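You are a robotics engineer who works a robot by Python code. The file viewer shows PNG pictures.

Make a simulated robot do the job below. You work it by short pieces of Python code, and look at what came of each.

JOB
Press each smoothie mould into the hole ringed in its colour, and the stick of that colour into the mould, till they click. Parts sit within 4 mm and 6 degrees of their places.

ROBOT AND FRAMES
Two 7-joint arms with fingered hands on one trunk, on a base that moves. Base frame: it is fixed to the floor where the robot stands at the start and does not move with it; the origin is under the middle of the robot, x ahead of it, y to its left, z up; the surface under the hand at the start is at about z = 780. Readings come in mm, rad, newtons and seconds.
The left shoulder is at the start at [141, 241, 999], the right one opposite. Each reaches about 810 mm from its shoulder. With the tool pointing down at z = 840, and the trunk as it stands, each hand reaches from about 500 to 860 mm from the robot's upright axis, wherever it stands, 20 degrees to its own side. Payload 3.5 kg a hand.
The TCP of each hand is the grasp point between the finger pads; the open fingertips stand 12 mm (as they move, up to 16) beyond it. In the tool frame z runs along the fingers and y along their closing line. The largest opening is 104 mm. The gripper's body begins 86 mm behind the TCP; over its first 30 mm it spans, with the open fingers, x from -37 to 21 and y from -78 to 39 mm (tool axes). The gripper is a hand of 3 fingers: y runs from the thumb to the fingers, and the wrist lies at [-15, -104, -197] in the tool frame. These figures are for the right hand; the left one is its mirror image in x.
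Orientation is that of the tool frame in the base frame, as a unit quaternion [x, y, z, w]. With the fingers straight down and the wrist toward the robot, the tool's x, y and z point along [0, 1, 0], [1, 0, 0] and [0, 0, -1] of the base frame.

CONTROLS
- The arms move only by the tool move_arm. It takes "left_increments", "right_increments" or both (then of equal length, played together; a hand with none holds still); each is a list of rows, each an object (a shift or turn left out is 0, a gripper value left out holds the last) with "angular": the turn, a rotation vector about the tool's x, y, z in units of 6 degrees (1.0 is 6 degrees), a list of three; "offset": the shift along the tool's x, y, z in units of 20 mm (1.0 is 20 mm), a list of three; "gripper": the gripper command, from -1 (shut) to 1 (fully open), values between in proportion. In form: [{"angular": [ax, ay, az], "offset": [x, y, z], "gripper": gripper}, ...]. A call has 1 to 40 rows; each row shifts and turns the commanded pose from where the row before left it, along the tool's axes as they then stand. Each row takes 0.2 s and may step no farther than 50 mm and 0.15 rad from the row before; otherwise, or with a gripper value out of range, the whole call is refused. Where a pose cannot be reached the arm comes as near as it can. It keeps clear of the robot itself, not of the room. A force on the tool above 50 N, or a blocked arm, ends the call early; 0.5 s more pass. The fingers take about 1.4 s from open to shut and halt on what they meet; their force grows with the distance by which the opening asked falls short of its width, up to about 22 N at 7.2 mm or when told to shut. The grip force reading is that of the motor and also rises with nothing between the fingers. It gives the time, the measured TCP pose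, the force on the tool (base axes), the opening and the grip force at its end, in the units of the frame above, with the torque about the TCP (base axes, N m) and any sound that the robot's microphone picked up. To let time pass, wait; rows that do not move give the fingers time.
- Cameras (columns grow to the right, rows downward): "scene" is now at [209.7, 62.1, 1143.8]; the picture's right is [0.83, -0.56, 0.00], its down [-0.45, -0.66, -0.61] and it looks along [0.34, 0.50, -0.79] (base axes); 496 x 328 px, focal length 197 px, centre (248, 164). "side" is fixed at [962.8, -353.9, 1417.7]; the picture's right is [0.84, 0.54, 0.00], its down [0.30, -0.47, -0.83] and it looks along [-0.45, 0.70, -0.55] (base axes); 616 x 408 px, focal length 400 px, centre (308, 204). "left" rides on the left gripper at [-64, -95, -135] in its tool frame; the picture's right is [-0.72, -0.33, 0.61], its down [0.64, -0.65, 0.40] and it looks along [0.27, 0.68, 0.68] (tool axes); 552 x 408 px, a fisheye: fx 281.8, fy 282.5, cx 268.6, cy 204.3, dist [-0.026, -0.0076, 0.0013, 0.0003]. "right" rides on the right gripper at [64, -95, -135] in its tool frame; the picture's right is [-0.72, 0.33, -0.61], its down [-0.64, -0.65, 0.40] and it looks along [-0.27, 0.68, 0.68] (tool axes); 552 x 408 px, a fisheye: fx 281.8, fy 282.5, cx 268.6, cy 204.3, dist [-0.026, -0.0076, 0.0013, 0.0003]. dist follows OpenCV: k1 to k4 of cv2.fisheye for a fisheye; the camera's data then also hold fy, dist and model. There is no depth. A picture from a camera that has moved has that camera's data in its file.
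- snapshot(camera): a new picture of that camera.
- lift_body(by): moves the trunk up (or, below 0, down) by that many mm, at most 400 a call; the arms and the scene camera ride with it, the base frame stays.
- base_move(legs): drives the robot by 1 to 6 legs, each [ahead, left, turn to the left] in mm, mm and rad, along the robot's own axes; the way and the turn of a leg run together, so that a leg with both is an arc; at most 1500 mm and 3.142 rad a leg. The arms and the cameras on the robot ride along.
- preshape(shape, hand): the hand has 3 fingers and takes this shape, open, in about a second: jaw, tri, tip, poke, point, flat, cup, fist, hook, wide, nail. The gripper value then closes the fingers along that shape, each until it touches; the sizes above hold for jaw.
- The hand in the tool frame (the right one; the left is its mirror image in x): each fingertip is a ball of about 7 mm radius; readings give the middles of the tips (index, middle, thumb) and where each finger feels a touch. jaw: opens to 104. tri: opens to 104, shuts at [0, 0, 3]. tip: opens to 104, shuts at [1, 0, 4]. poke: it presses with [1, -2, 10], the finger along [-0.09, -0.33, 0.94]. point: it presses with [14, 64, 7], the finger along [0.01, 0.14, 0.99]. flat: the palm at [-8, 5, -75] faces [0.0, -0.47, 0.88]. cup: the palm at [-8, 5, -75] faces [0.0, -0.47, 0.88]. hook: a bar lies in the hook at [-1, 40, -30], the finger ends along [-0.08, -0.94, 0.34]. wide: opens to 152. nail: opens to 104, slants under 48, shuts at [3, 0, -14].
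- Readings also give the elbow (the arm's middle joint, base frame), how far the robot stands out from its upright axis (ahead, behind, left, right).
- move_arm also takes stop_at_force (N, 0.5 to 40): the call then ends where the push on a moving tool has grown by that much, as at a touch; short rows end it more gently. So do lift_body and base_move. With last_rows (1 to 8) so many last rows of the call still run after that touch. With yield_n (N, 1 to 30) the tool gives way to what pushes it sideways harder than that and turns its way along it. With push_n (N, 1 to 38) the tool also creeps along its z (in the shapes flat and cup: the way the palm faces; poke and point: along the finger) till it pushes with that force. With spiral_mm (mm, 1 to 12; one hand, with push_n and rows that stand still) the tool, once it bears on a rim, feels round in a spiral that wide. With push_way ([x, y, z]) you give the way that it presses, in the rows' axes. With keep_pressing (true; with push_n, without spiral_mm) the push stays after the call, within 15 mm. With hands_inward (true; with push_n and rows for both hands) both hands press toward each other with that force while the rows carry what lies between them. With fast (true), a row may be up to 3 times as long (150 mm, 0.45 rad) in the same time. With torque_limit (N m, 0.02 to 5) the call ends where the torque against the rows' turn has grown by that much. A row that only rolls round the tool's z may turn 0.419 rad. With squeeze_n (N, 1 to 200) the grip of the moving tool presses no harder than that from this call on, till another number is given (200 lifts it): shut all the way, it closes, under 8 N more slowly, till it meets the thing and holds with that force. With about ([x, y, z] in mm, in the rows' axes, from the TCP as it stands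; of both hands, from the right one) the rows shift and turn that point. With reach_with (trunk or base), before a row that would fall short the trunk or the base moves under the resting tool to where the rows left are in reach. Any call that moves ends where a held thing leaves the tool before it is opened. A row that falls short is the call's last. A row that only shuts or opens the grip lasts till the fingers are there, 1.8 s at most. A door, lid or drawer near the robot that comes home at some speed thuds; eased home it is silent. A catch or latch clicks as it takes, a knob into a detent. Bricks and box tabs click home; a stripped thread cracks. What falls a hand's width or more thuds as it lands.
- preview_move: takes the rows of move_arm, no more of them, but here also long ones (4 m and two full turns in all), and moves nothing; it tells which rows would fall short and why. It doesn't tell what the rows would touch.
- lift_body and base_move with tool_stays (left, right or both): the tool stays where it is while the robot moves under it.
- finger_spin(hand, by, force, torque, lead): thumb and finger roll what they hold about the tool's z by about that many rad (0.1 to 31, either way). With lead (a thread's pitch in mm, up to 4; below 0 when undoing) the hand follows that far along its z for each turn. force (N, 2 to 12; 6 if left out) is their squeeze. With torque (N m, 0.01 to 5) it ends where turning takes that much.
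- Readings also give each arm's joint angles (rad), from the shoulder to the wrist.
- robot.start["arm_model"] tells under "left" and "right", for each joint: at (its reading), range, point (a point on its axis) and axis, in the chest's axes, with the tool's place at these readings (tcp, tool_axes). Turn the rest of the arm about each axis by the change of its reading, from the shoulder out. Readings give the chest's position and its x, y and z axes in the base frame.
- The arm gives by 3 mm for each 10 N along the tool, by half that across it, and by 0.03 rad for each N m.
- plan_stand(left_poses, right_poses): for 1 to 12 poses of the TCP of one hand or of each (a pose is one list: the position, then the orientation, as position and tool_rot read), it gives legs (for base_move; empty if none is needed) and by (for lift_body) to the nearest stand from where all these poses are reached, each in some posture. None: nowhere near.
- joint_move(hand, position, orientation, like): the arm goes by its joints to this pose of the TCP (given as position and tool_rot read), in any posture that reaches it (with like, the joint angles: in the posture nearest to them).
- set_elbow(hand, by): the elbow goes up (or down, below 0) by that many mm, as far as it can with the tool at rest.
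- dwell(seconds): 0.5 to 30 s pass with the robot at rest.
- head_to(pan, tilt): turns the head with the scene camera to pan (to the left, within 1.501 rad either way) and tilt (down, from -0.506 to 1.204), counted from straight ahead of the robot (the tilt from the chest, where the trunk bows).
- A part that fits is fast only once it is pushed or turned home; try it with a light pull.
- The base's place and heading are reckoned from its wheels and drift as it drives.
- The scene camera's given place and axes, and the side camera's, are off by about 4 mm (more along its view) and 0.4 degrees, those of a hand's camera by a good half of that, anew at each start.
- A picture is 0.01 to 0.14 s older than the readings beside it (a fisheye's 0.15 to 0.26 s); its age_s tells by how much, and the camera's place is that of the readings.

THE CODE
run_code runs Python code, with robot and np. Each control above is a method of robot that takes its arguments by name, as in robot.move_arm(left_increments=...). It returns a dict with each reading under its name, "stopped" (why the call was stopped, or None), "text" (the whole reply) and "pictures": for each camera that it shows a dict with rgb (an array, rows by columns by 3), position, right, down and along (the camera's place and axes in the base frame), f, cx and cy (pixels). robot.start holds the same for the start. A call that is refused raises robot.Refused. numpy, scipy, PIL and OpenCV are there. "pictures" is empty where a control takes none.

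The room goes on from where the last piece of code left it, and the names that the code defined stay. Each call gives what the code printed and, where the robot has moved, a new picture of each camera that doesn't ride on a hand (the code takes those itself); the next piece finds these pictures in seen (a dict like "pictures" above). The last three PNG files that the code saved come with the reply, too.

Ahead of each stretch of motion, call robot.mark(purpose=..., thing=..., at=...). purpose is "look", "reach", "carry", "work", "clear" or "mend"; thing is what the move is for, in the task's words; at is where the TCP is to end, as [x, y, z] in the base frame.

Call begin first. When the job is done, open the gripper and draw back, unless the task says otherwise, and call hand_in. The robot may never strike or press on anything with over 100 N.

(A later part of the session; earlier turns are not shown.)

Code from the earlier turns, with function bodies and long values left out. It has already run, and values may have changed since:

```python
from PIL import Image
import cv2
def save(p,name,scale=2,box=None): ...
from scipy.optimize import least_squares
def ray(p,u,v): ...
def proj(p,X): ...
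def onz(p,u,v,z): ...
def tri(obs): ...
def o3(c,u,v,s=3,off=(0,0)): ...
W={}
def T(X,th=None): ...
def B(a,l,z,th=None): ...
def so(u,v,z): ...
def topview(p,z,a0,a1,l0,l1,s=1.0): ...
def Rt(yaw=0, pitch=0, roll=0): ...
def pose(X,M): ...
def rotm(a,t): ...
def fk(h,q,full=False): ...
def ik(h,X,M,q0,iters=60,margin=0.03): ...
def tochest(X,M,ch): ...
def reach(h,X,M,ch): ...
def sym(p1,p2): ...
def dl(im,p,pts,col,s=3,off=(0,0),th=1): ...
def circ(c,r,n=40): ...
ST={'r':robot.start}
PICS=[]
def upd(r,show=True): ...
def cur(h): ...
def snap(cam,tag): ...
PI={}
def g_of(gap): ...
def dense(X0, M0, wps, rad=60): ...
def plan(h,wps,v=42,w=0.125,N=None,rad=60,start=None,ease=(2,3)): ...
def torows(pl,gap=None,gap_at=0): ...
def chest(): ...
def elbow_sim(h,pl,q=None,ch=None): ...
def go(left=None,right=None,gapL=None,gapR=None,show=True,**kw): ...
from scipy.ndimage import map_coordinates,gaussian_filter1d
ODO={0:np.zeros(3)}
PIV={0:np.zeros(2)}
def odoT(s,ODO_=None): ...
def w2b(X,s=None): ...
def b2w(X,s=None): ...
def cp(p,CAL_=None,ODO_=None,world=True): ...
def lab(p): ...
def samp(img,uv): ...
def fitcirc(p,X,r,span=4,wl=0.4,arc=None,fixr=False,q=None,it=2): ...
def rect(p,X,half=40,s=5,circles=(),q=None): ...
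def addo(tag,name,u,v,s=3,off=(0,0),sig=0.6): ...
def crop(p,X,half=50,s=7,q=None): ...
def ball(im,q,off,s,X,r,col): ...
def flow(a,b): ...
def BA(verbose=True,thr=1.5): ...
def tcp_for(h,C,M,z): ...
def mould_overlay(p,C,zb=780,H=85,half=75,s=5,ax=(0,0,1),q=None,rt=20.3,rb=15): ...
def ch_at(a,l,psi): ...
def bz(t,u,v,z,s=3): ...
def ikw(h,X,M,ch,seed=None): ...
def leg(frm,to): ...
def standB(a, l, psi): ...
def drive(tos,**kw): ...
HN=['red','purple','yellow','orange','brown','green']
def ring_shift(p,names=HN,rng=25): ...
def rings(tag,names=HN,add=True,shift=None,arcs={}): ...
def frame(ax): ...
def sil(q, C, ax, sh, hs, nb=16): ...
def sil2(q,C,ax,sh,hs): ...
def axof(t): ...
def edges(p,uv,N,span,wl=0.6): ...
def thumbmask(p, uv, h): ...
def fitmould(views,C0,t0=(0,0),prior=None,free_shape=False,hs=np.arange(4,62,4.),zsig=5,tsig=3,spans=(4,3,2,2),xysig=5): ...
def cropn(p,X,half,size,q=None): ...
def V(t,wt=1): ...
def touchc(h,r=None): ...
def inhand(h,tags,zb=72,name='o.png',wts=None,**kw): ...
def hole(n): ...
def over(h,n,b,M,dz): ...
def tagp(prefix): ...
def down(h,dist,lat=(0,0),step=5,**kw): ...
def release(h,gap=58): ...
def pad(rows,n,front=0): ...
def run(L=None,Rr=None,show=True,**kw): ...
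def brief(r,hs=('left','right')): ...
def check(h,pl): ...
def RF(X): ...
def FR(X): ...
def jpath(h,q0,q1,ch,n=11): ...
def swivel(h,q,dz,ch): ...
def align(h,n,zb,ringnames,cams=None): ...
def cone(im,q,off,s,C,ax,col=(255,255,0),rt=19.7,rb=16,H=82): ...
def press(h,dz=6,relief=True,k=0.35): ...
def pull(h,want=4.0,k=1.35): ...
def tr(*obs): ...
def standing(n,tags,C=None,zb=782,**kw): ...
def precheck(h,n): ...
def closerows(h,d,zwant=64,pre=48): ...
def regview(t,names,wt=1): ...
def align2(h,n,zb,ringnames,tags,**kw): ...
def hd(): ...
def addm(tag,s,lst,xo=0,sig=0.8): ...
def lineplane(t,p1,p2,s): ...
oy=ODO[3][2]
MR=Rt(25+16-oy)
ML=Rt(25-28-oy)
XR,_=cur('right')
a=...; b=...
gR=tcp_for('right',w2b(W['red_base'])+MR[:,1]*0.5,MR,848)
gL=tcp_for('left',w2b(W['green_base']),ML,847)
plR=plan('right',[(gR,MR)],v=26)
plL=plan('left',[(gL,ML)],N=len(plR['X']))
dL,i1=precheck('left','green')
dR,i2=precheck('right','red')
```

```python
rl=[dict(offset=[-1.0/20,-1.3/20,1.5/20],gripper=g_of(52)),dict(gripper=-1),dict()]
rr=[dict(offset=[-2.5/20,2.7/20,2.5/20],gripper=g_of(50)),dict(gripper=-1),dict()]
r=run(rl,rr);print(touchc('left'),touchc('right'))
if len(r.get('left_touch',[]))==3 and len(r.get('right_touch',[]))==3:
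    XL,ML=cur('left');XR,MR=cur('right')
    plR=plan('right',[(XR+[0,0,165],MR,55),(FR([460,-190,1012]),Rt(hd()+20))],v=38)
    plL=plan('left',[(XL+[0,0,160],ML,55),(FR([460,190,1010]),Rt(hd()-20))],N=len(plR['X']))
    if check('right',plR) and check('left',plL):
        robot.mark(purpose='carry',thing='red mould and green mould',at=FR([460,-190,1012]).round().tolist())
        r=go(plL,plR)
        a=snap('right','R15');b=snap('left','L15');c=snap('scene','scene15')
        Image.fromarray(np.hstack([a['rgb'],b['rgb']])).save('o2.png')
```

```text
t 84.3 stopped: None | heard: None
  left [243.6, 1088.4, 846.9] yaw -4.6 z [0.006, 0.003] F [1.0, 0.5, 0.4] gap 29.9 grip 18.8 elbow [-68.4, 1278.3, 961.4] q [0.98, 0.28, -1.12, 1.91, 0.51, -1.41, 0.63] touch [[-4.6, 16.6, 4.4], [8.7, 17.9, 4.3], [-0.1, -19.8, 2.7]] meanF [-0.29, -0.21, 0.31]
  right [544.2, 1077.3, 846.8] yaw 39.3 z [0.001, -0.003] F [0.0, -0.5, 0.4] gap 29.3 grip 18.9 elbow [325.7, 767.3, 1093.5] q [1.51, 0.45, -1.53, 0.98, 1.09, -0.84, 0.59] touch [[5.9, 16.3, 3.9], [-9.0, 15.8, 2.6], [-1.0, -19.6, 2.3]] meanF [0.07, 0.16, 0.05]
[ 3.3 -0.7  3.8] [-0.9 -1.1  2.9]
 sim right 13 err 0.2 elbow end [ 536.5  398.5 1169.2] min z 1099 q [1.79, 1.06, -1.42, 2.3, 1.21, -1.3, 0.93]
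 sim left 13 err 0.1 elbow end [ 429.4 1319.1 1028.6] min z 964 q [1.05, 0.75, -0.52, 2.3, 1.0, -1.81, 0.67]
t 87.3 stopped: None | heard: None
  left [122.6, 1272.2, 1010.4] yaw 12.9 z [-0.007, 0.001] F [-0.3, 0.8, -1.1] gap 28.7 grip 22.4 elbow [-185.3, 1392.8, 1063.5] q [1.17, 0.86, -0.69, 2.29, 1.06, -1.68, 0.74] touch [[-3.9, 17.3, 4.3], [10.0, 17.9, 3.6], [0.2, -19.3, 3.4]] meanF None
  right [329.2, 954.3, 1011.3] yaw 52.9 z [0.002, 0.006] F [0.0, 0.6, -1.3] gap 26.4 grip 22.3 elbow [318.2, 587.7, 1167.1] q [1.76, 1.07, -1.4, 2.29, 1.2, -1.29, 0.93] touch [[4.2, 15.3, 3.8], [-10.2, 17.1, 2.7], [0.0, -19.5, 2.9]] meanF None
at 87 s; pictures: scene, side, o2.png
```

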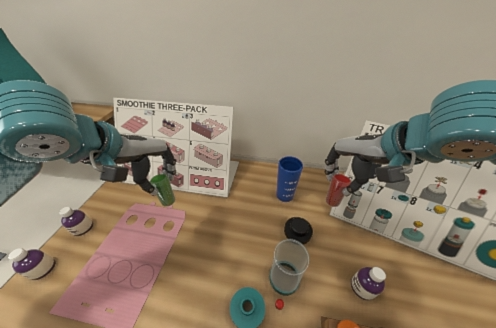

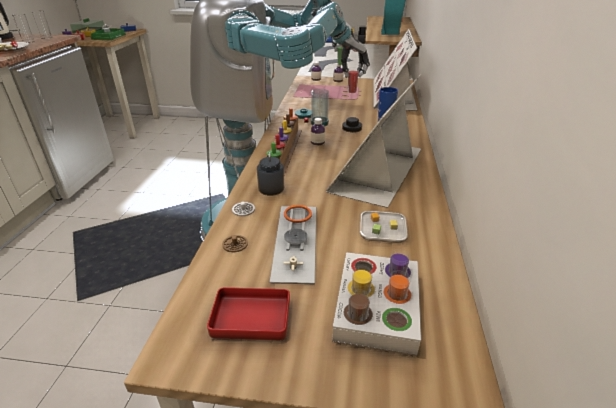

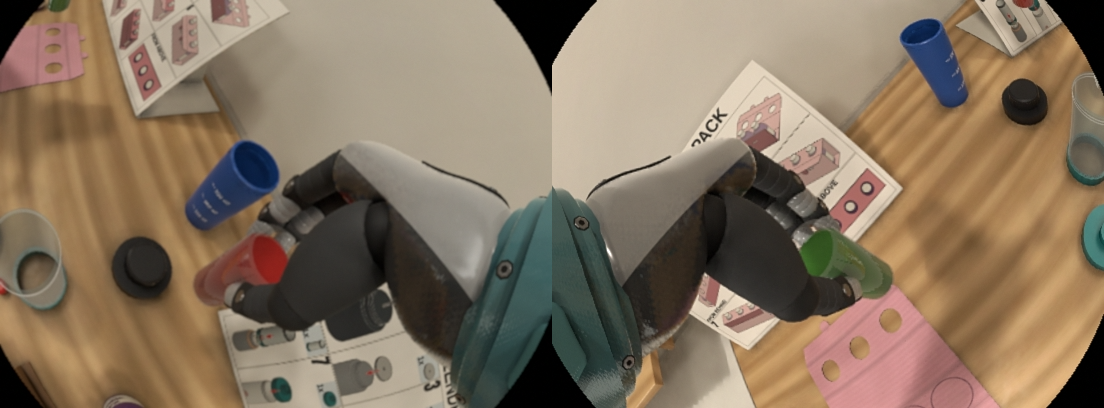

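```python
robot.mark(purpose='carry',thing='red mould and green mould',at=B(630,-320,1010).round().tolist())
r=drive([(85,740,0),(85,60,0),(188,-90,-5)])
a=snap('right','R16');b=snap('left','L16');c=snap('scene','scene16');s=snap('side','side16')
Image.fromarray(np.hstack([cv2.resize(p['rgb'],None,fx=1.6,fy=1.6,interpolation=cv2.INTER_CUBIC) for p in (a,b)])).save('o2.png')
print(ring_shift(a,rng=45),ring_shift(b,rng=45),ring_shift(c,rng=45))
```

```text
legs [[-126.418, -100.588, -0.171], [0.0, -680.0, 0.0], [109.48, -145.411, -0.087]] aim [197.945, -7.427, 0.32]
t 93.5 stopped: None | heard: None
  left [574.6, 306.8, 1010.5] yaw -2.2 z [-0.001, 0.004] F [0.0, -0.5, -0.6] gap 28.2 grip 22.0 elbow [305.9, 499.6, 1063.9] q [1.16, 0.86, -0.69, 2.29, 1.06, -1.68, 0.74] touch [[-5.1, 17.0, 3.4], [10.2, 17.1, 3.8], [-1.6, -19.0, 3.2]] meanF None
  right [692.2, -55.4, 1010.2] yaw 37.7 z [0.001, 0.006] F [0.2, -0.9, -0.7] gap 26.5 grip 22.1 elbow [581.7, -404.9, 1168.4] q [1.76, 1.07, -1.4, 2.29, 1.2, -1.29, 0.92] touch [[6.4, 16.1, 3.6], [-9.8, 15.4, 3.2], [-0.4, -20.3, 3.3]] meanF None
base [197.2, -17.1, 0.311]
[ 0. -7.  0.] [ 1. -6.  0.] [ 0. -5.  0.]
at 94 s; pictures: scene, side, o2.png
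```

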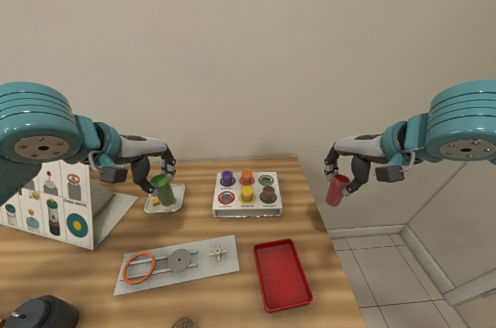

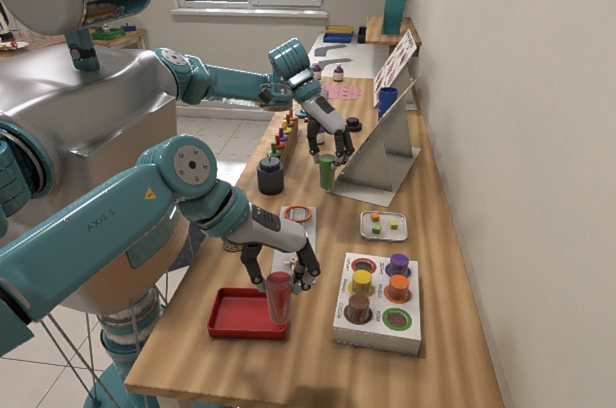

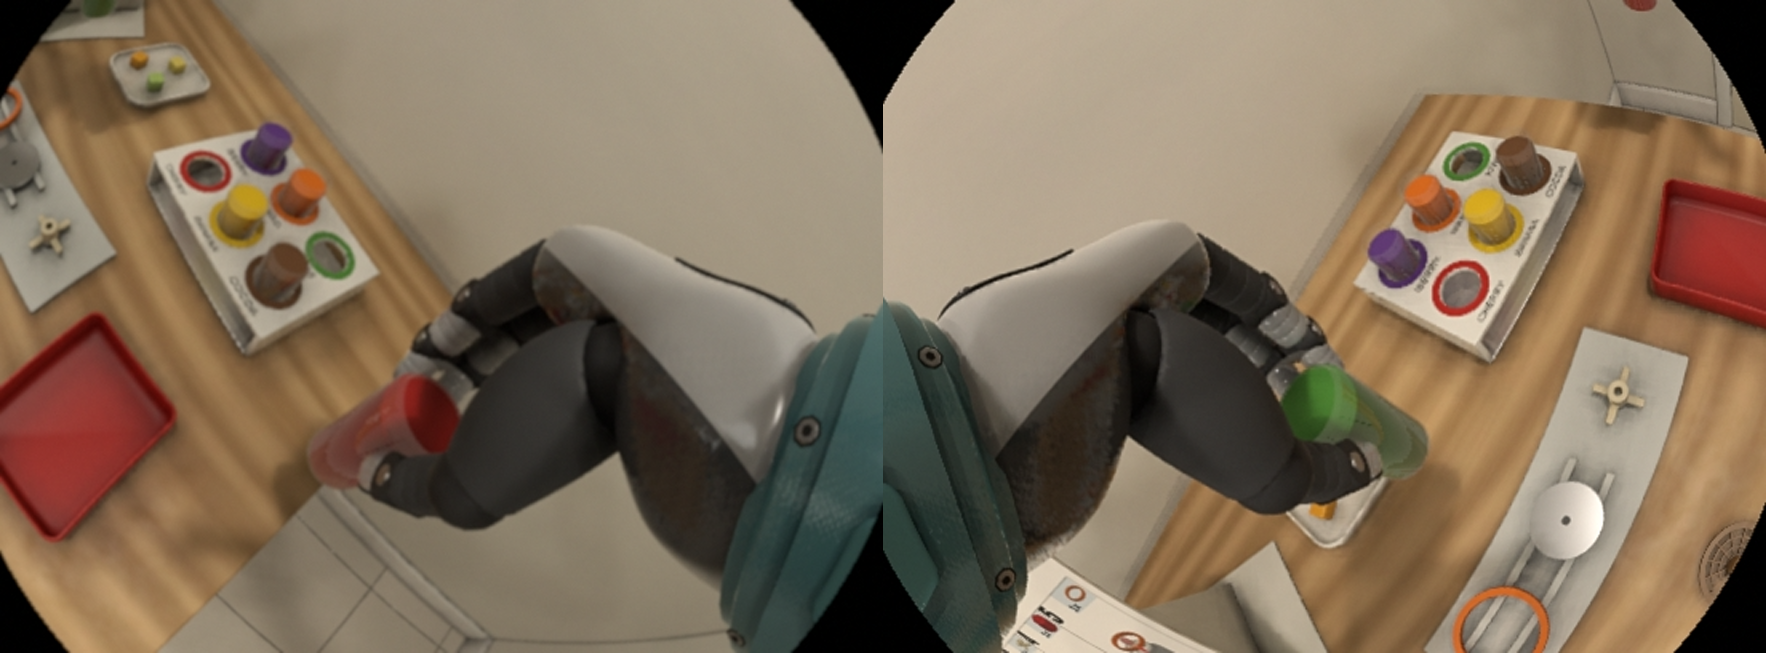

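```python
FILLED={'orange','brown','purple','yellow'};LID=set()
HC=np.mean([W['h_'+n] for n in HN],0)
def occluded(o,G,extra=()):
    # G (N,3) world points; vertical cylinders between
    cyl=[(W['h_'+n],22.5,829,876) for n in FILLED]+[(W['h_'+n],27,868,884) for n in LID]+[(W['h_'+n],9,880,918) for n in LID]+list(extra)
    occ=np.zeros(len(G),bool);d=o-G
    for c,r_,z0,z1 in cyl:
        for z in np.linspace(z0,z1,12):
            t=(z-G[:,2])/d[:,2];Pz=G+d*t[:,None];occ|=(t>0)&(np.hypot(*(Pz[:,:2]-c[:2]).T)<r_)
    return occ
def handmask(p):
    m=np.zeros((408,552),np.uint8)
    poly=np.array([(240,236),(252,205),(283,172),(335,140),(380,135),(510,185),(552,185),(552,408),(440,408),(400,320),(300,345),(225,335),(205,300),(225,280)],float)
    if p['cam']=='left':poly[:,0]=2*268.6-poly[:,0]
    cv2.fillPoly(m,[poly.astype(np.int32)],1);return m
def holderfit(t,sh0=(0,0),extra=(),span=3.0,rot=True,show=True):
    p=PI[t];q=cp(p);L=lab(p);x=np.array([sh0[0],sh0[1],0.]);th=np.radians(np.arange(0,360,6.));U=np.c_[np.cos(th),np.sin(th),0*th]
    hm=handmask(p) if p['cam'] in('left','right') else None
    def cen(x,n): return HC+rotm([0,0,1],np.radians(x[2]))@(W['h_'+n]-HC)+[x[0],x[1],0]
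    for sp in (span,2.0,1.6):
        E=[];I=[];Wt=[]
        for i,n in enumerate(HN):
            c=cen(x,n);rr=np.arange(26.9-sp,26.9+sp,.2);G=c+U[:,None]*rr[None,:,None];uv=proj(q,G)
            G0=W['h_'+n]+U*26.9;ok=~occluded(q['position']-[x[0],x[1],0],G0,extra)
            mid=np.round(uv[:,len(rr)//2]).astype(int);H_,W_=p['rgb'].shape[:2]
            ok&=(mid[:,0]>3)&(mid[:,0]<W_-3)&(mid[:,1]>3)&(mid[:,1]<H_-3)
            if hm is not None: ok&=hm[np.clip(mid[:,1],0,407),np.clip(mid[:,0],0,551)]==0
            v=samp(L,uv)*[.4,1,1];g=np.linalg.norm(gaussian_filter1d(v,4,axis=1,order=1,mode='nearest'),axis=-1);k=g.argmax(1)
            # inside must be more coloured than outside
            ch_=np.hypot(v[...,1],v[...,2])-v[...,0];ok&=(k>1)&(k<len(rr)-2)&(ch_[:,0]>ch_[:,-1]+6)
            E.append(G[np.arange(len(th)),k][ok,:2]);I+= [n]*ok.sum()
        E=np.vstack(E)
        if len(E)<12: print('  holder',t,'too few');return None
        def res(x): 
            C={n:cen(x,n)[:2] for n in HN};return np.r_[np.hypot(*(E-np.array([C[n] for n in I])).T)-26.9,x[2]*(0.3 if rot else 30)]
        f=least_squares(res,x,loss='soft_l1',f_scale=.3);x=f.x
    if show:print('  holder',t,np.round(x,2).tolist(),'n',len(E),'e %.2f'%np.median(np.abs(f.fun)))
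    return x
def reloc(tags,wts=None,rng=40):
    s=ST['stand']
    for it in range(2):
        xs=[holderfit(t,ring_shift(PI[t],rng=rng)[:2] if it==0 else (0,0)) for t in tags];xs=[x for x in xs if x is not None];x=np.mean(xs,0)
        # observed = Rot(x2 about HC)+shift of the truth -> correct the odometry
        Rz=rotm([0,0,1],np.radians(-x[2]));pv=np.r_[PIV[s],0];pw=b2w(pv,s)
        pw2=HC*[1,1,0]+Rz@(pw-HC*[1,1,0]-[x[0],x[1],0]);ODO[s]=np.r_[pw2[:2]-pv[:2],ODO[s][2]-x[2]]
    print('odo',np.round(ODO[s],2).tolist(),'base',T(b2w([*ST['r']['robot x, y, heading'][:2],0])))
reloc(['R16','L16'])
F_=FILLED;FILLED=set();holderfit('side0');FILLED=F_;holderfit('side16');holderfit('scene16')
```

```text
holder R16 [0.38, -6.29, -0.73] n 247 e 0.17
  holder L16 [0.64, -6.38, -0.87] n 256 e 0.17
  holder R16 [-0.09, 0.05, 0.05] n 244 e 0.18
  holder L16 [0.12, -0.04, -0.12] n 259 e 0.19
odo [13.36, 3.41, 2.51] base [ 185.  -101.4    0. ]
  holder side0 [0.01, -0.2, -0.09] n 360 e 0.19
  holder side16 [-0.72, -0.66, -0.25] n 217 e 0.18
  holder scene16 [-0.89, 1.16, 0.15] n 247 e 0.07
at 94 s; pictures: none, as the robot has not moved
```

```python
def regview2(t,wt=1,extra=()):
    p=PI[t];x=holderfit(t,extra=extra,rot=False);q=cp(p);d=np.zeros(3) if x is None else np.r_[x[:2],0]
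    q['position']=q['position']-d;return (p,q,wt),d
def align3(h,n,zb,tags,**kw):
    X,M=cur(h);Xw=b2w(X);Mw=odoT(ST['stand'])[0]@M;tc=touchc(h)
    ex=[(Xw,24,Xw[2]-zb,Xw[2]),(Xw,45,Xw[2]-12,Xw[2]+100)]
    vs=[regview2(t,1 if PI[t]['cam']!='side' else .6,ex if PI[t]['cam']!=h else ex[:1]) for t in tags];d=vs[0][1];Xw=Xw-d
    x,sd,im=fitmould([v[0] for v in vs],Xw+Mw@[tc[0],tc[1],zb],prior=(Xw+Mw@tc,1.0),**kw)
    b=Mw.T@(x[:3]-Xw);ax=Mw.T@axof(x[3:5]);e=x[:3]-W['h_'+n];eg=Xw+Mw@tc-W['h_'+n]
    print('touch centre',tc,'bottom in tool',b,'axis',np.round(ax,3).tolist(),'| bottom-hole',e,'grip-hole',eg[:2])
    Image.fromarray(im).save('o.png');return b,ax,e,eg
bR,aR,i1=inhand('right',['R16','side16','scene16'],63);bL,aL,i2=inhand('left',['L16','side16','scene16'],63)
Image.fromarray(np.vstack([i1,i2])).resize((990,660)).save('o2.png')
MR=Rt(55);bR=np.r_[touchc('right')[:2],63.];XgR=over('right','red',bR,MR,12)
plR=plan('right',[([XgR[0],XgR[1],968],MR,35),(XgR,MR)],v=38)
if check('right',plR):
    robot.mark(purpose='carry',thing='red mould',at=XgR.round().tolist())
    r=go(right=plR)
    tags=[snap(c,c+'17')['tag'] for c in('right','left','side')]
    b,ax,e,eg=align3('right','red',63,tags,spans=(3,2,1.5),zsig=1.5)
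```

```text
right touch centre [-1.  -1.3  3.4] bottom in tool [-1.9 -0.5 61.2] axis [0.041, -0.063, -0.997] tilt deg 4.3 sd [0.35, 0.15, 0.65, 0.01, 0.01]
left touch centre [ 2.5 -0.4  3.5] bottom in tool [ 3.2  0.6 63.3] axis [-0.014, -0.018, -1.0] tilt deg 1.3 sd [0.33, 0.24, 0.65, 0.01, 0.01]
 sim right 12 err 0.1 elbow end [ 514.6 -397.6 1114.8] min z 1115 q [1.59, 0.14, -1.56, 1.39, 1.02, -1.02, 0.73]
t 96.5 stopped: None | heard: None
  right [713.9, 228.2, 903.6] yaw 55.1 z [0.002, -0.001] F [-0.2, 0.6, -0.8] gap 26.9 grip 22.3 elbow [634.2, -140.6, 1114.0] q [1.59, 0.14, -1.56, 1.4, 1.02, -1.02, 0.73] touch [[4.9, 15.9, 3.8], [-10.2, 16.0, 2.4], [-1.3, -19.8, 3.4]] meanF None
  holder right17 [-1.49, 0.47, 0.0] n 140 e 0.23
  holder left17 [-0.72, 0.87, 0.0] n 147 e 0.19
  holder side17 [-0.75, -0.7, -0.08] n 195 e 0.19
touch centre [-2.8 -1.2  3.2] bottom in tool [-0.8 -3.1 60.9] axis [-0.009, 0.039, -0.999] | bottom-hole [ 2.3 -2.9 14.3] grip-hole [ 4.8 -2.3]
at 96 s; pictures: scene, side, o2.png, o.png
```

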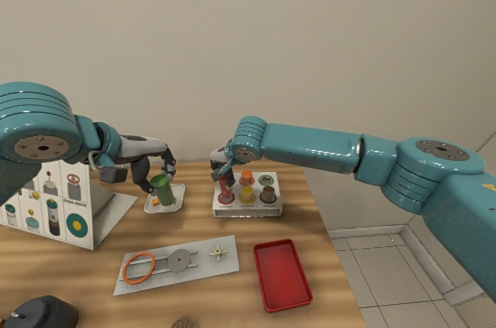

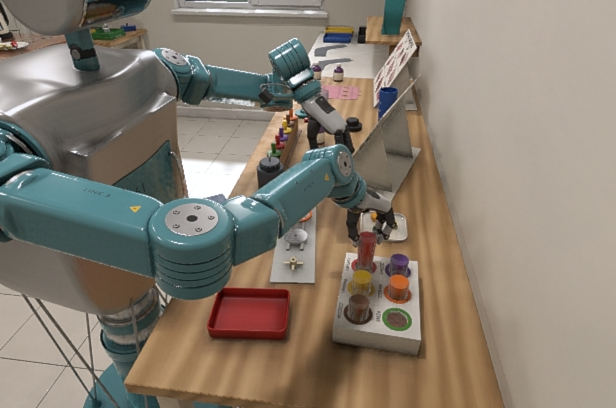

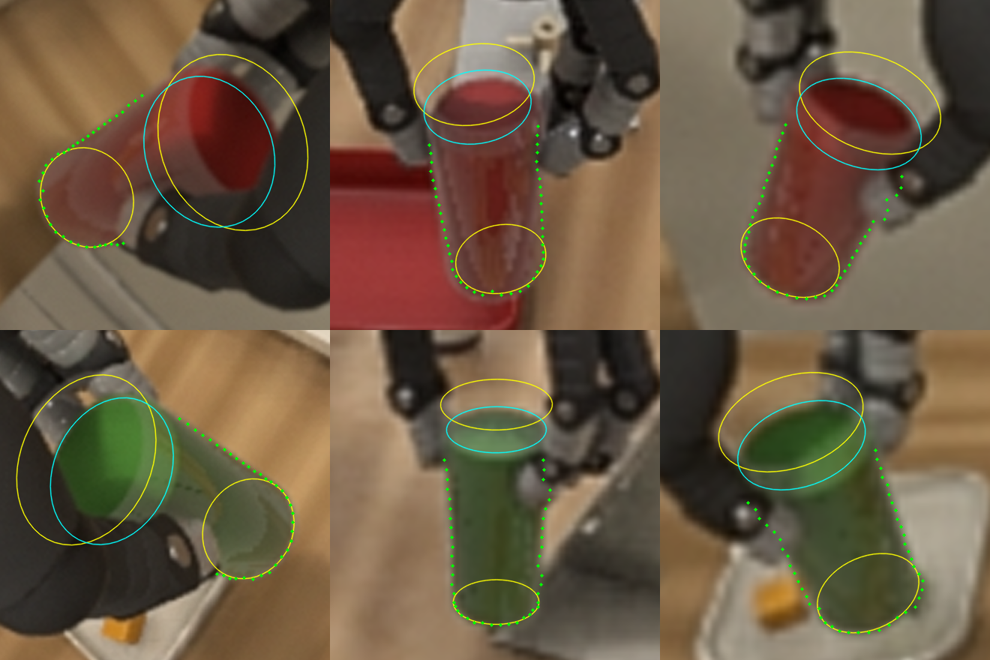

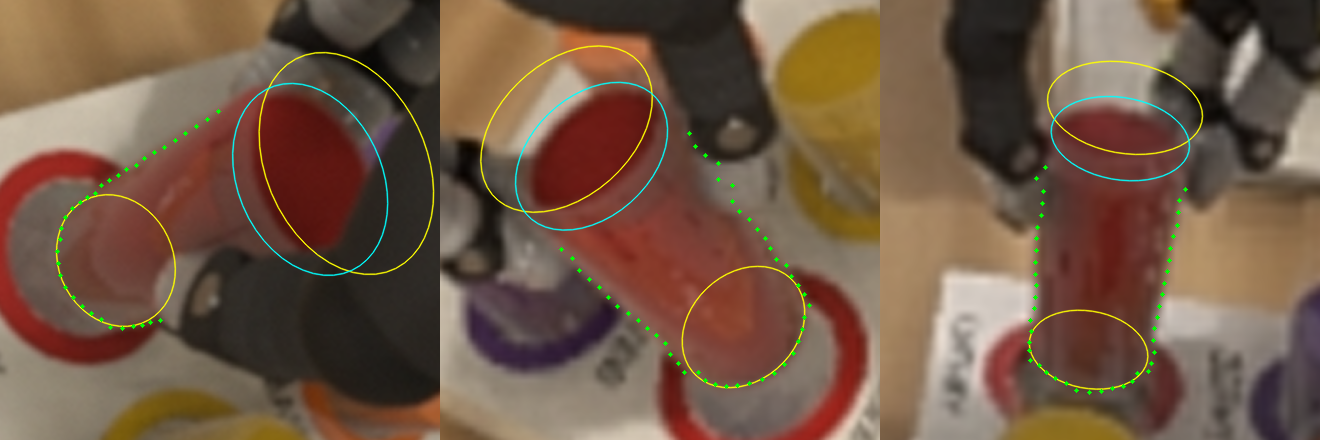

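```python
robot.mark(purpose='work',thing='red mould',at=[711,230,851])
r=down('right',65,(-3.2,2.3),stop_at_force=7)
if r.get('heard'):
    r=press('right',6);r=pull('right')
```

```text
t 99.6 stopped: stopped in row 13 (right hand): the force on the tool changed by as much as was asked; the commanded pose now lies on the row's line, as far along as the tool got | heard: snap
  right [710.9, 231.4, 851.9] yaw 54.9 z [0.003, 0.001] F [2.7, -1.0, 1.3] gap 27.0 grip 22.2 elbow [627.8, -140.1, 1082.5] q [1.49, 0.12, -1.59, 1.34, 0.92, -0.95, 0.74] touch [[4.6, 15.4, 3.8], [-10.3, 15.7, 3.4], [-1.0, -19.6, 3.6]] meanF None
t 100.2 stopped: None | heard: None
  right [709.9, 231.5, 851.9] yaw 55.1 z [0.003, 0.003] F [1.3, -2.2, 10.6] gap 27.2 grip 21.8 elbow [622.5, -137.1, 1085.4] q [1.49, 0.12, -1.59, 1.34, 0.92, -0.95, 0.74] touch [[4.3, 15.7, 4.1], [-9.6, 16.1, 2.6], [-0.6, -20.7, 3.1]] meanF None
t 101.0 stopped: None | heard: None
  right [710.3, 231.6, 852.8] yaw 55.1 z [0.001, -0.003] F [0.4, 0.6, -8.5] gap 27.0 grip 22.1 elbow [629.2, -140.5, 1084.8] q [1.49, 0.12, -1.58, 1.34, 0.92, -0.96, 0.74] touch [[3.8, 16.0, 3.2], [-10.5, 16.3, 3.3], [-0.8, -20.3, 3.1]] meanF None
at 101 s; pictures: scene, side
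```

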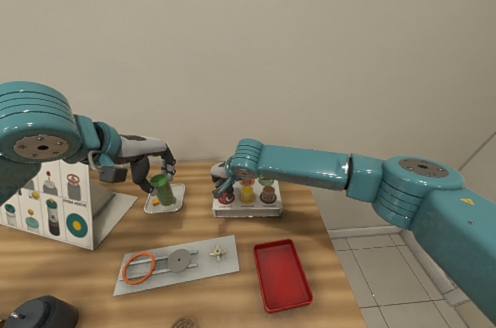

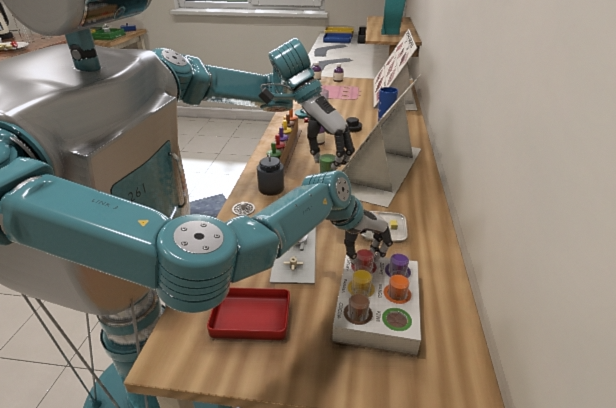

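```python
FILLED.add('red')
robot.mark(purpose='clear',thing='red mould',at=FR([450,-160,990]).round().tolist())
release('right',54)
XR,MR=cur('right');ML=Rt(-23);bL=np.array([2.8,0,63.]);XgL=over('left','green',bL,ML,12)
plR=plan('right',[(XR+[0,0,75],MR,40),(FR([450,-170,985]),Rt(hd()+25))],v=45)
plL=plan('left',[([XgL[0],XgL[1],968],ML,28),(XgL,ML)],v=38)
if check('right',plR) and check('left',plL):
    robot.mark(purpose='carry',thing='green mould',at=XgL.round().tolist())
    rl=torows(plL);rr=torows(plR,44,4);n=max(len(rl)+3,len(rr))
    r=run(pad(rl,n,3),pad(rr,n))
    tags=[snap(c,c+'18')['tag'] for c in('left','right','side')]
    b,ax,e,eg=align3('left','green',63,tags,spans=(3,2,1.5),zsig=1.5)
ims=[cropn(PI[t],X,hf,440)[0] for t,X,hf in(('R12',W['orangestick_top']-[0,0,25],40),('L12',W['orangestick_top']-[0,0,25],40),('left0',W['greenstick_top']-[0,0,25],40),('side0',W['greenstick_top']-[0,0,15],16))]
Image.fromarray(np.hstack(ims)).save('o2.png')
```

```text
sim right 11 err 0.2 elbow end [ 363.8 -612.  1153.6] min z 1091 q [1.69, 1.05, -1.42, 2.32, 1.13, -1.24, 0.9]
 sim left 13 err 0.1 elbow end [ 559.6   63.7 1062.7] min z 1053 q [1.37, -0.03, -1.03, 0.97, 0.87, -1.12, 0.12]
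t 107.4 stopped: None | heard: None
  left [824.2, 122.0, 902.1] yaw -23.0 z [-0.001, 0.002] F [-0.5, -0.3, -1.0] gap 28.4 grip 22.1 elbow [483.0, 292.9, 1071.0] q [1.4, -0.02, -1.09, 0.94, 0.92, -1.09, 0.14] touch [[-3.1, 17.0, 4.3], [10.7, 16.9, 3.2], [0.4, -18.8, 3.1]] meanF None
  right [677.8, -40.7, 988.6] yaw 43.0 z [0.002, 0.004] F [0.4, -0.9, 0.0] gap 42.9 grip 0.0 elbow [587.8, -400.0, 1157.6] q [1.7, 1.04, -1.42, 2.32, 1.15, -1.24, 0.9] touch None meanF None
  holder left18 [-0.54, 2.07, -0.01] n 130 e 0.19
  holder right18 [-0.71, 1.22, -0.0] n 181 e 0.03
  holder side18 [-0.79, -0.8, -0.01] n 116 e 0.17
touch centre [ 3.9 -0.5  3.5] bottom in tool [ 4.2  0.5 61.6] axis [-0.002, -0.034, -0.999] | bottom-hole [ 3.2 -2.4 12.5] grip-hole [ 2.2 -2.4]
at 107 s; pictures: scene, side, o.png, o2.png
```

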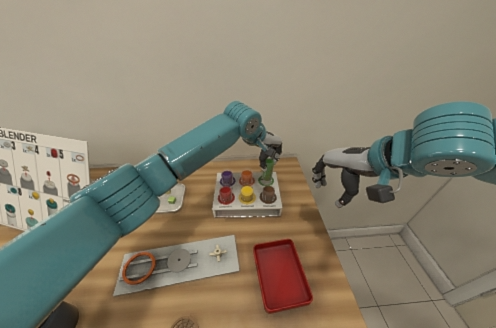

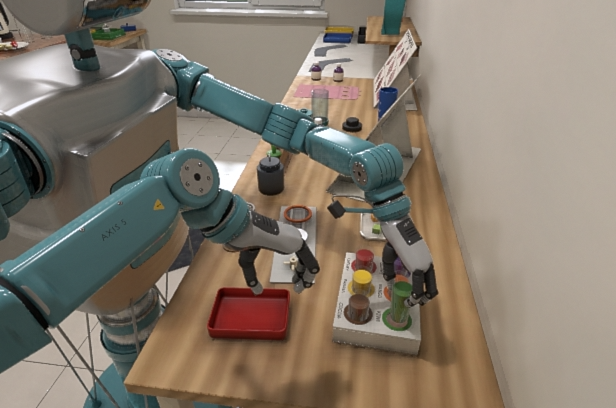

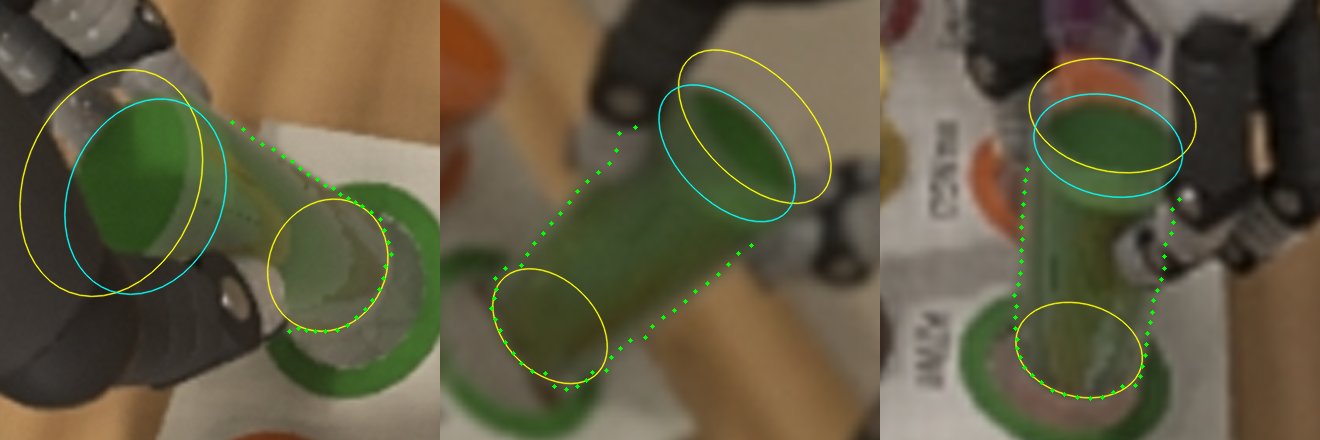

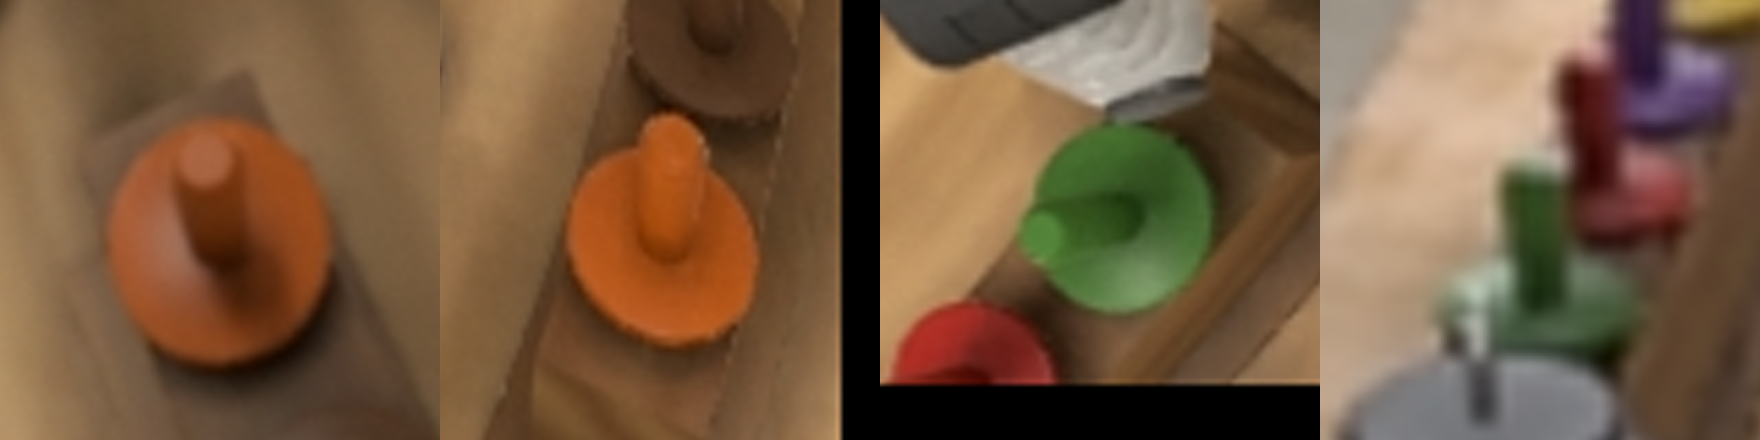

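```python
robot.mark(purpose='work',thing='green mould',at=[822,124,851])
r=down('left',65,(-2.2,2.2),stop_at_force=7)
if r.get('heard'):
    r=press('left',6);r=pull('left',k=1.55)
```

```text
t 110.5 stopped: stopped in row 13 (left hand): the force on the tool changed by as much as was asked; the commanded pose now lies on the row's line, as far along as the tool got | heard: snap
  left [822.5, 124.5, 852.0] yaw -23.0 z [0.004, -0.002] F [1.3, -2.7, 0.1] gap 29.2 grip 22.1 elbow [472.8, 290.2, 1050.3] q [1.31, -0.03, -1.11, 0.9, 0.88, -1.0, 0.11] touch [[-5.1, 17.6, 4.0], [11.0, 17.2, 3.3], [0.5, -18.7, 2.7]] meanF None
t 111.2 stopped: None | heard: None
  left [821.6, 123.1, 851.0] yaw -23.0 z [0.007, -0.003] F [-1.3, -0.3, 8.8] gap 29.3 grip 22.2 elbow [475.6, 291.0, 1045.4] q [1.31, -0.03, -1.1, 0.89, 0.88, -0.99, 0.1] touch [[-4.6, 17.4, 4.2], [11.0, 17.6, 3.2], [0.0, -18.6, 2.5]] meanF None
t 111.9 stopped: None | heard: None
  left [821.6, 124.4, 852.3] yaw -23.0 z [0.002, 0.001] F [2.0, -2.1, -2.8] gap 29.2 grip 22.1 elbow [476.6, 285.3, 1046.1] q [1.31, -0.03, -1.1, 0.9, 0.88, -1.0, 0.11] touch [[-4.2, 16.7, 4.3], [10.8, 18.3, 2.7], [1.8, -18.6, 2.4]] meanF None
at 112 s; pictures: scene, side
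```

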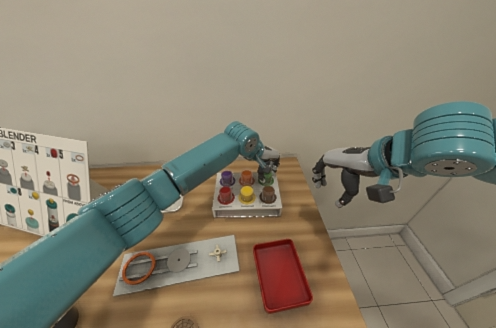

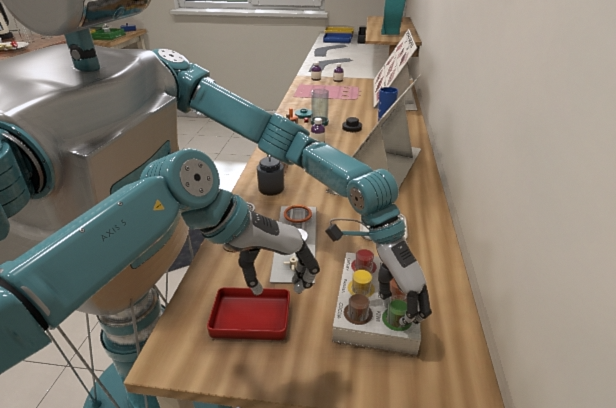

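```python
FILLED.add('green')
PC=np.array([[645,292,783],[771,692,785],[919,645,1043],[781,248,1045.]])
uu,vv=np.meshgrid(np.linspace(0,1,60),np.linspace(0,1,45));uu=uu.ravel()[:,None];vv=vv.ravel()[:,None]
PP=PC[0]*(1-uu)*(1-vv)+PC[1]*uu*(1-vv)+PC[2]*uu*vv+PC[3]*(1-uu)*vv
def sweep(stands,hands):
    # hands: list of (xyz in robot frame, yaw rel robot)
    out=[]
    for s0,s1 in zip(stands[:-1],stands[1:]):
        f=[s0[0],s0[1],np.radians(s0[2])];t_=[s1[0],s1[1],np.radians(s1[2])];lg=leg(f,t_);p=np.array(f,float)
        for i in range(40):
            p[:2]+=rotm([0,0,1],p[2]+lg[2]/80)[:2,:2]@np.array(lg[:2])/40;p[2]+=lg[2]/40
            dm=1e9
            for X,yaw in hands:
                M=Rt(yaw)
                for loc,rad in(([0,30,0],25),([0,35,-35],25),([0,0,20],26),([0,0,80],6)):
                    Q=rotm([0,0,1],p[2])@(np.array(X)+M@loc)+[p[0],p[1],0];dm=min(dm,np.linalg.norm(PP-Q,axis=1).min()-rad)
            lg_=min(np.hypot(p[0]-383,p[1]-np.clip(p[1],lo,hi)) for lo,hi in((430,470),(-345,-302)))-240
            out.append((dm,lg_,p[0]))
    o=np.array(out);print('poster %.0f leg %.0f max a %.0f'%(o[:,0].min(),o[:,1].min(),o[:,2].max()))
Hs=(185,-100,-5)
for K in ((56,382,30),(56,258,30),(30,420,20)):
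    for xl in (460,500):
        print(K,xl,end=' ');sweep([Hs,K],[([xl,110,1000],-20),([450,-170,1000],25)])
robot.mark(purpose='clear',thing='green mould',at=FR([465,120,985]).round().tolist())
release('left',54)
XL,ML=cur('left')
plL=plan('left',[(XL+[0,0,70],ML,40),(FR([465,125,985]),Rt(hd()-20))],v=45)
if check('left',plL):
    r=run(torows(plL,44,3))
    a=snap('right','R19');b=snap('left','L19');c=snap('scene','scene19');s=snap('side','side19')
    Image.fromarray(np.hstack([cropn(p,HC+[0,0,20],hf,580)[0] for p,hf in((a,95),(b,100),(s,62))])).save('o.png')
    holderfit('side19')
```

```text
(56, 382, 30) 460 poster 78 leg 52 max a 186
(56, 382, 30) 500 poster 42 leg 52 max a 186
(56, 258, 30) 460 poster 97 leg 50 max a 185
(56, 258, 30) 500 poster 61 leg 50 max a 185
(30, 420, 20) 460 poster 88 leg 53 max a 184
(30, 420, 20) 500 poster 53 leg 53 max a 184
 sim left 10 err 0.1 elbow end [ 524.   273.4 1053.9] min z 1049 q [1.23, 0.68, -0.9, 2.25, 0.9, -1.69, 0.88]
t 115.8 stopped: None | heard: None
  left [601.1, 243.0, 981.8] yaw -2.4 z [0.001, -0.001] F [-0.3, -0.1, 0.7] gap 44.6 grip 0.1 elbow [360.4, 469.5, 1051.5] q [1.23, 0.68, -0.91, 2.25, 0.89, -1.68, 0.89] touch None meanF None
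  holder side19 [-0.66, -0.68, -0.31] n 157 e 0.19
at 116 s; pictures: scene, side, o.png
```

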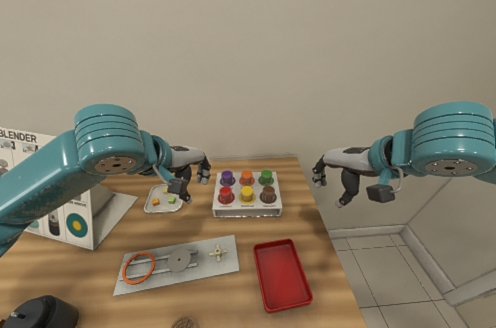

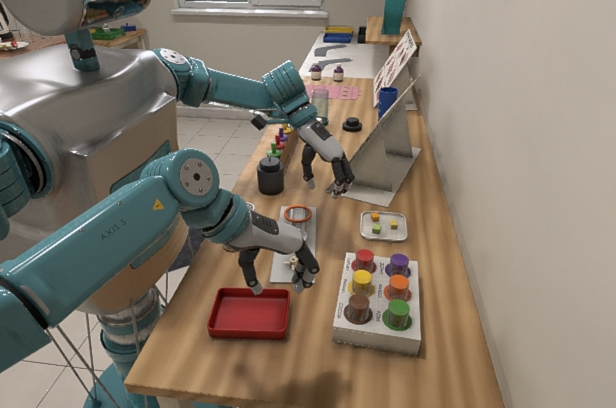

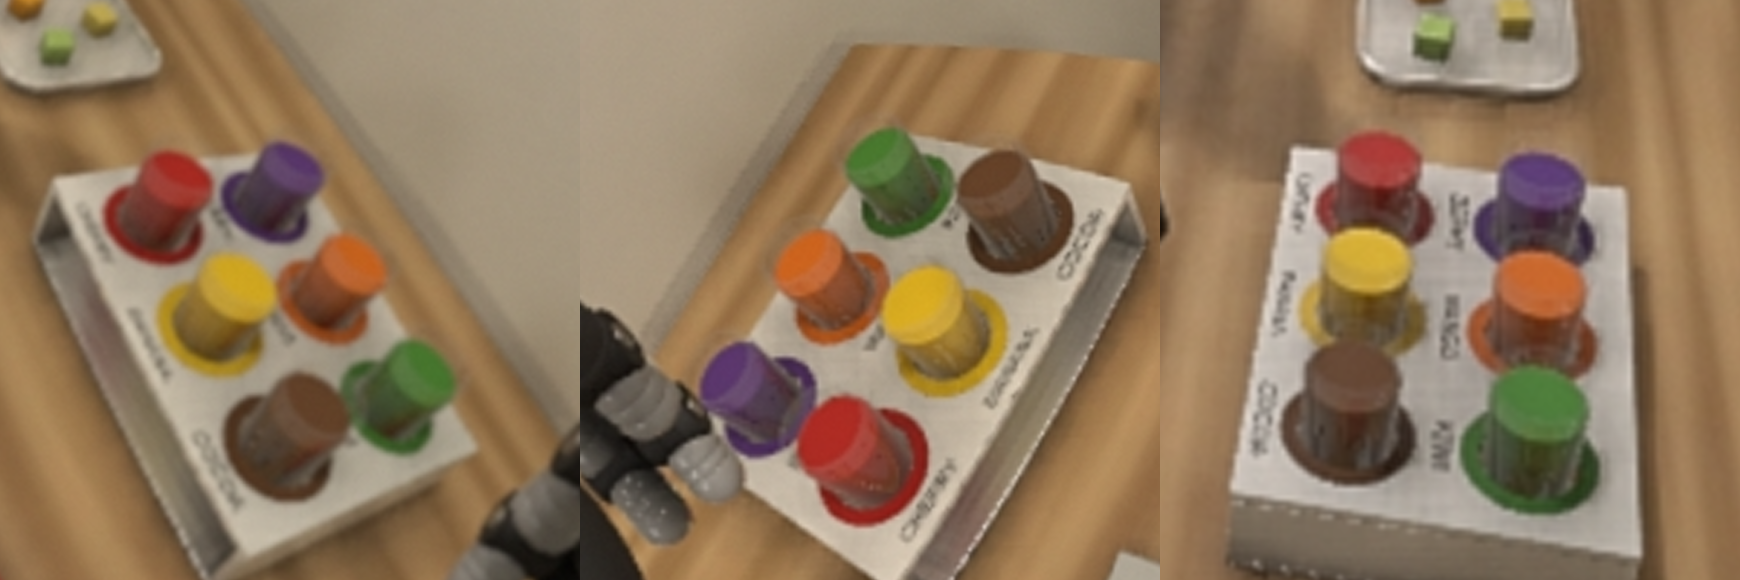

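```python
ims=[]
for t,hf in(('R19',85),('L19',90),('side19',55)):
    (p,q,_),d=regview2(t);im,q,off,s=cropn(p,HC+[0,0,25],hf,580,q)
    for n in HN:
        dl(im,q,circ([*W['h_'+n][:2],862],17.6),(0,255,255),s,off);dl(im,q,circ([*W['h_'+n][:2],871],19.7),(255,255,255),s,off)
    ims.append(im)
Image.fromarray(np.hstack(ims)).save('o.png')
SN=['green','red','purple','yellow','brown','orange']
for i,n in enumerate(SN): W['s_'+n]=W['greenstick_top']+(W['orangestick_top']-W['greenstick_top'])*i/5
robot.mark(purpose='reach',thing='purple stick and orange stick',at=w2b(W['s_purple']).round().tolist())
r=drive([(50,390,28)])
a=snap('right','R20');b=snap('left','L20');c=snap('scene','scene20');s=snap('side','side20')
Image.fromarray(np.hstack([cv2.resize(p['rgb'],None,fx=1.6,fy=1.6,interpolation=cv2.INTER_CUBIC) for p in (a,b)])).save('o2.png')
```

```text
holder R19 [-1.25, 1.37, 0.0] n 187 e 0.05
  holder L19 [-2.21, 0.67, 0.0] n 179 e 0.11
  holder side19 [-0.69, -0.74, -0.1] n 157 e 0.19
legs [[-33.513, 515.989, 0.57]] aim [-115.532, 385.28, 0.881]
t 119.1 stopped: None | heard: None
  left [82.8, 825.9, 983.9] yaw 29.6 z [0.003, 0.001] F [-0.3, -0.1, -0.4] gap 44.6 grip 0.0 elbow [-241.4, 893.0, 1052.2] q [1.23, 0.68, -0.91, 2.25, 0.9, -1.68, 0.88] touch None meanF None
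  right [297.5, 626.3, 990.4] yaw 74.8 z [-0.001, 0.004] F [0.2, -0.6, -0.3] gap 42.8 grip 0.0 elbow [412.9, 273.8, 1155.5] q [1.71, 1.04, -1.42, 2.32, 1.15, -1.24, 0.9] touch None meanF None
base [-121.0, 389.9, 0.862]
at 119 s; pictures: scene, side, o.png, o2.png
```

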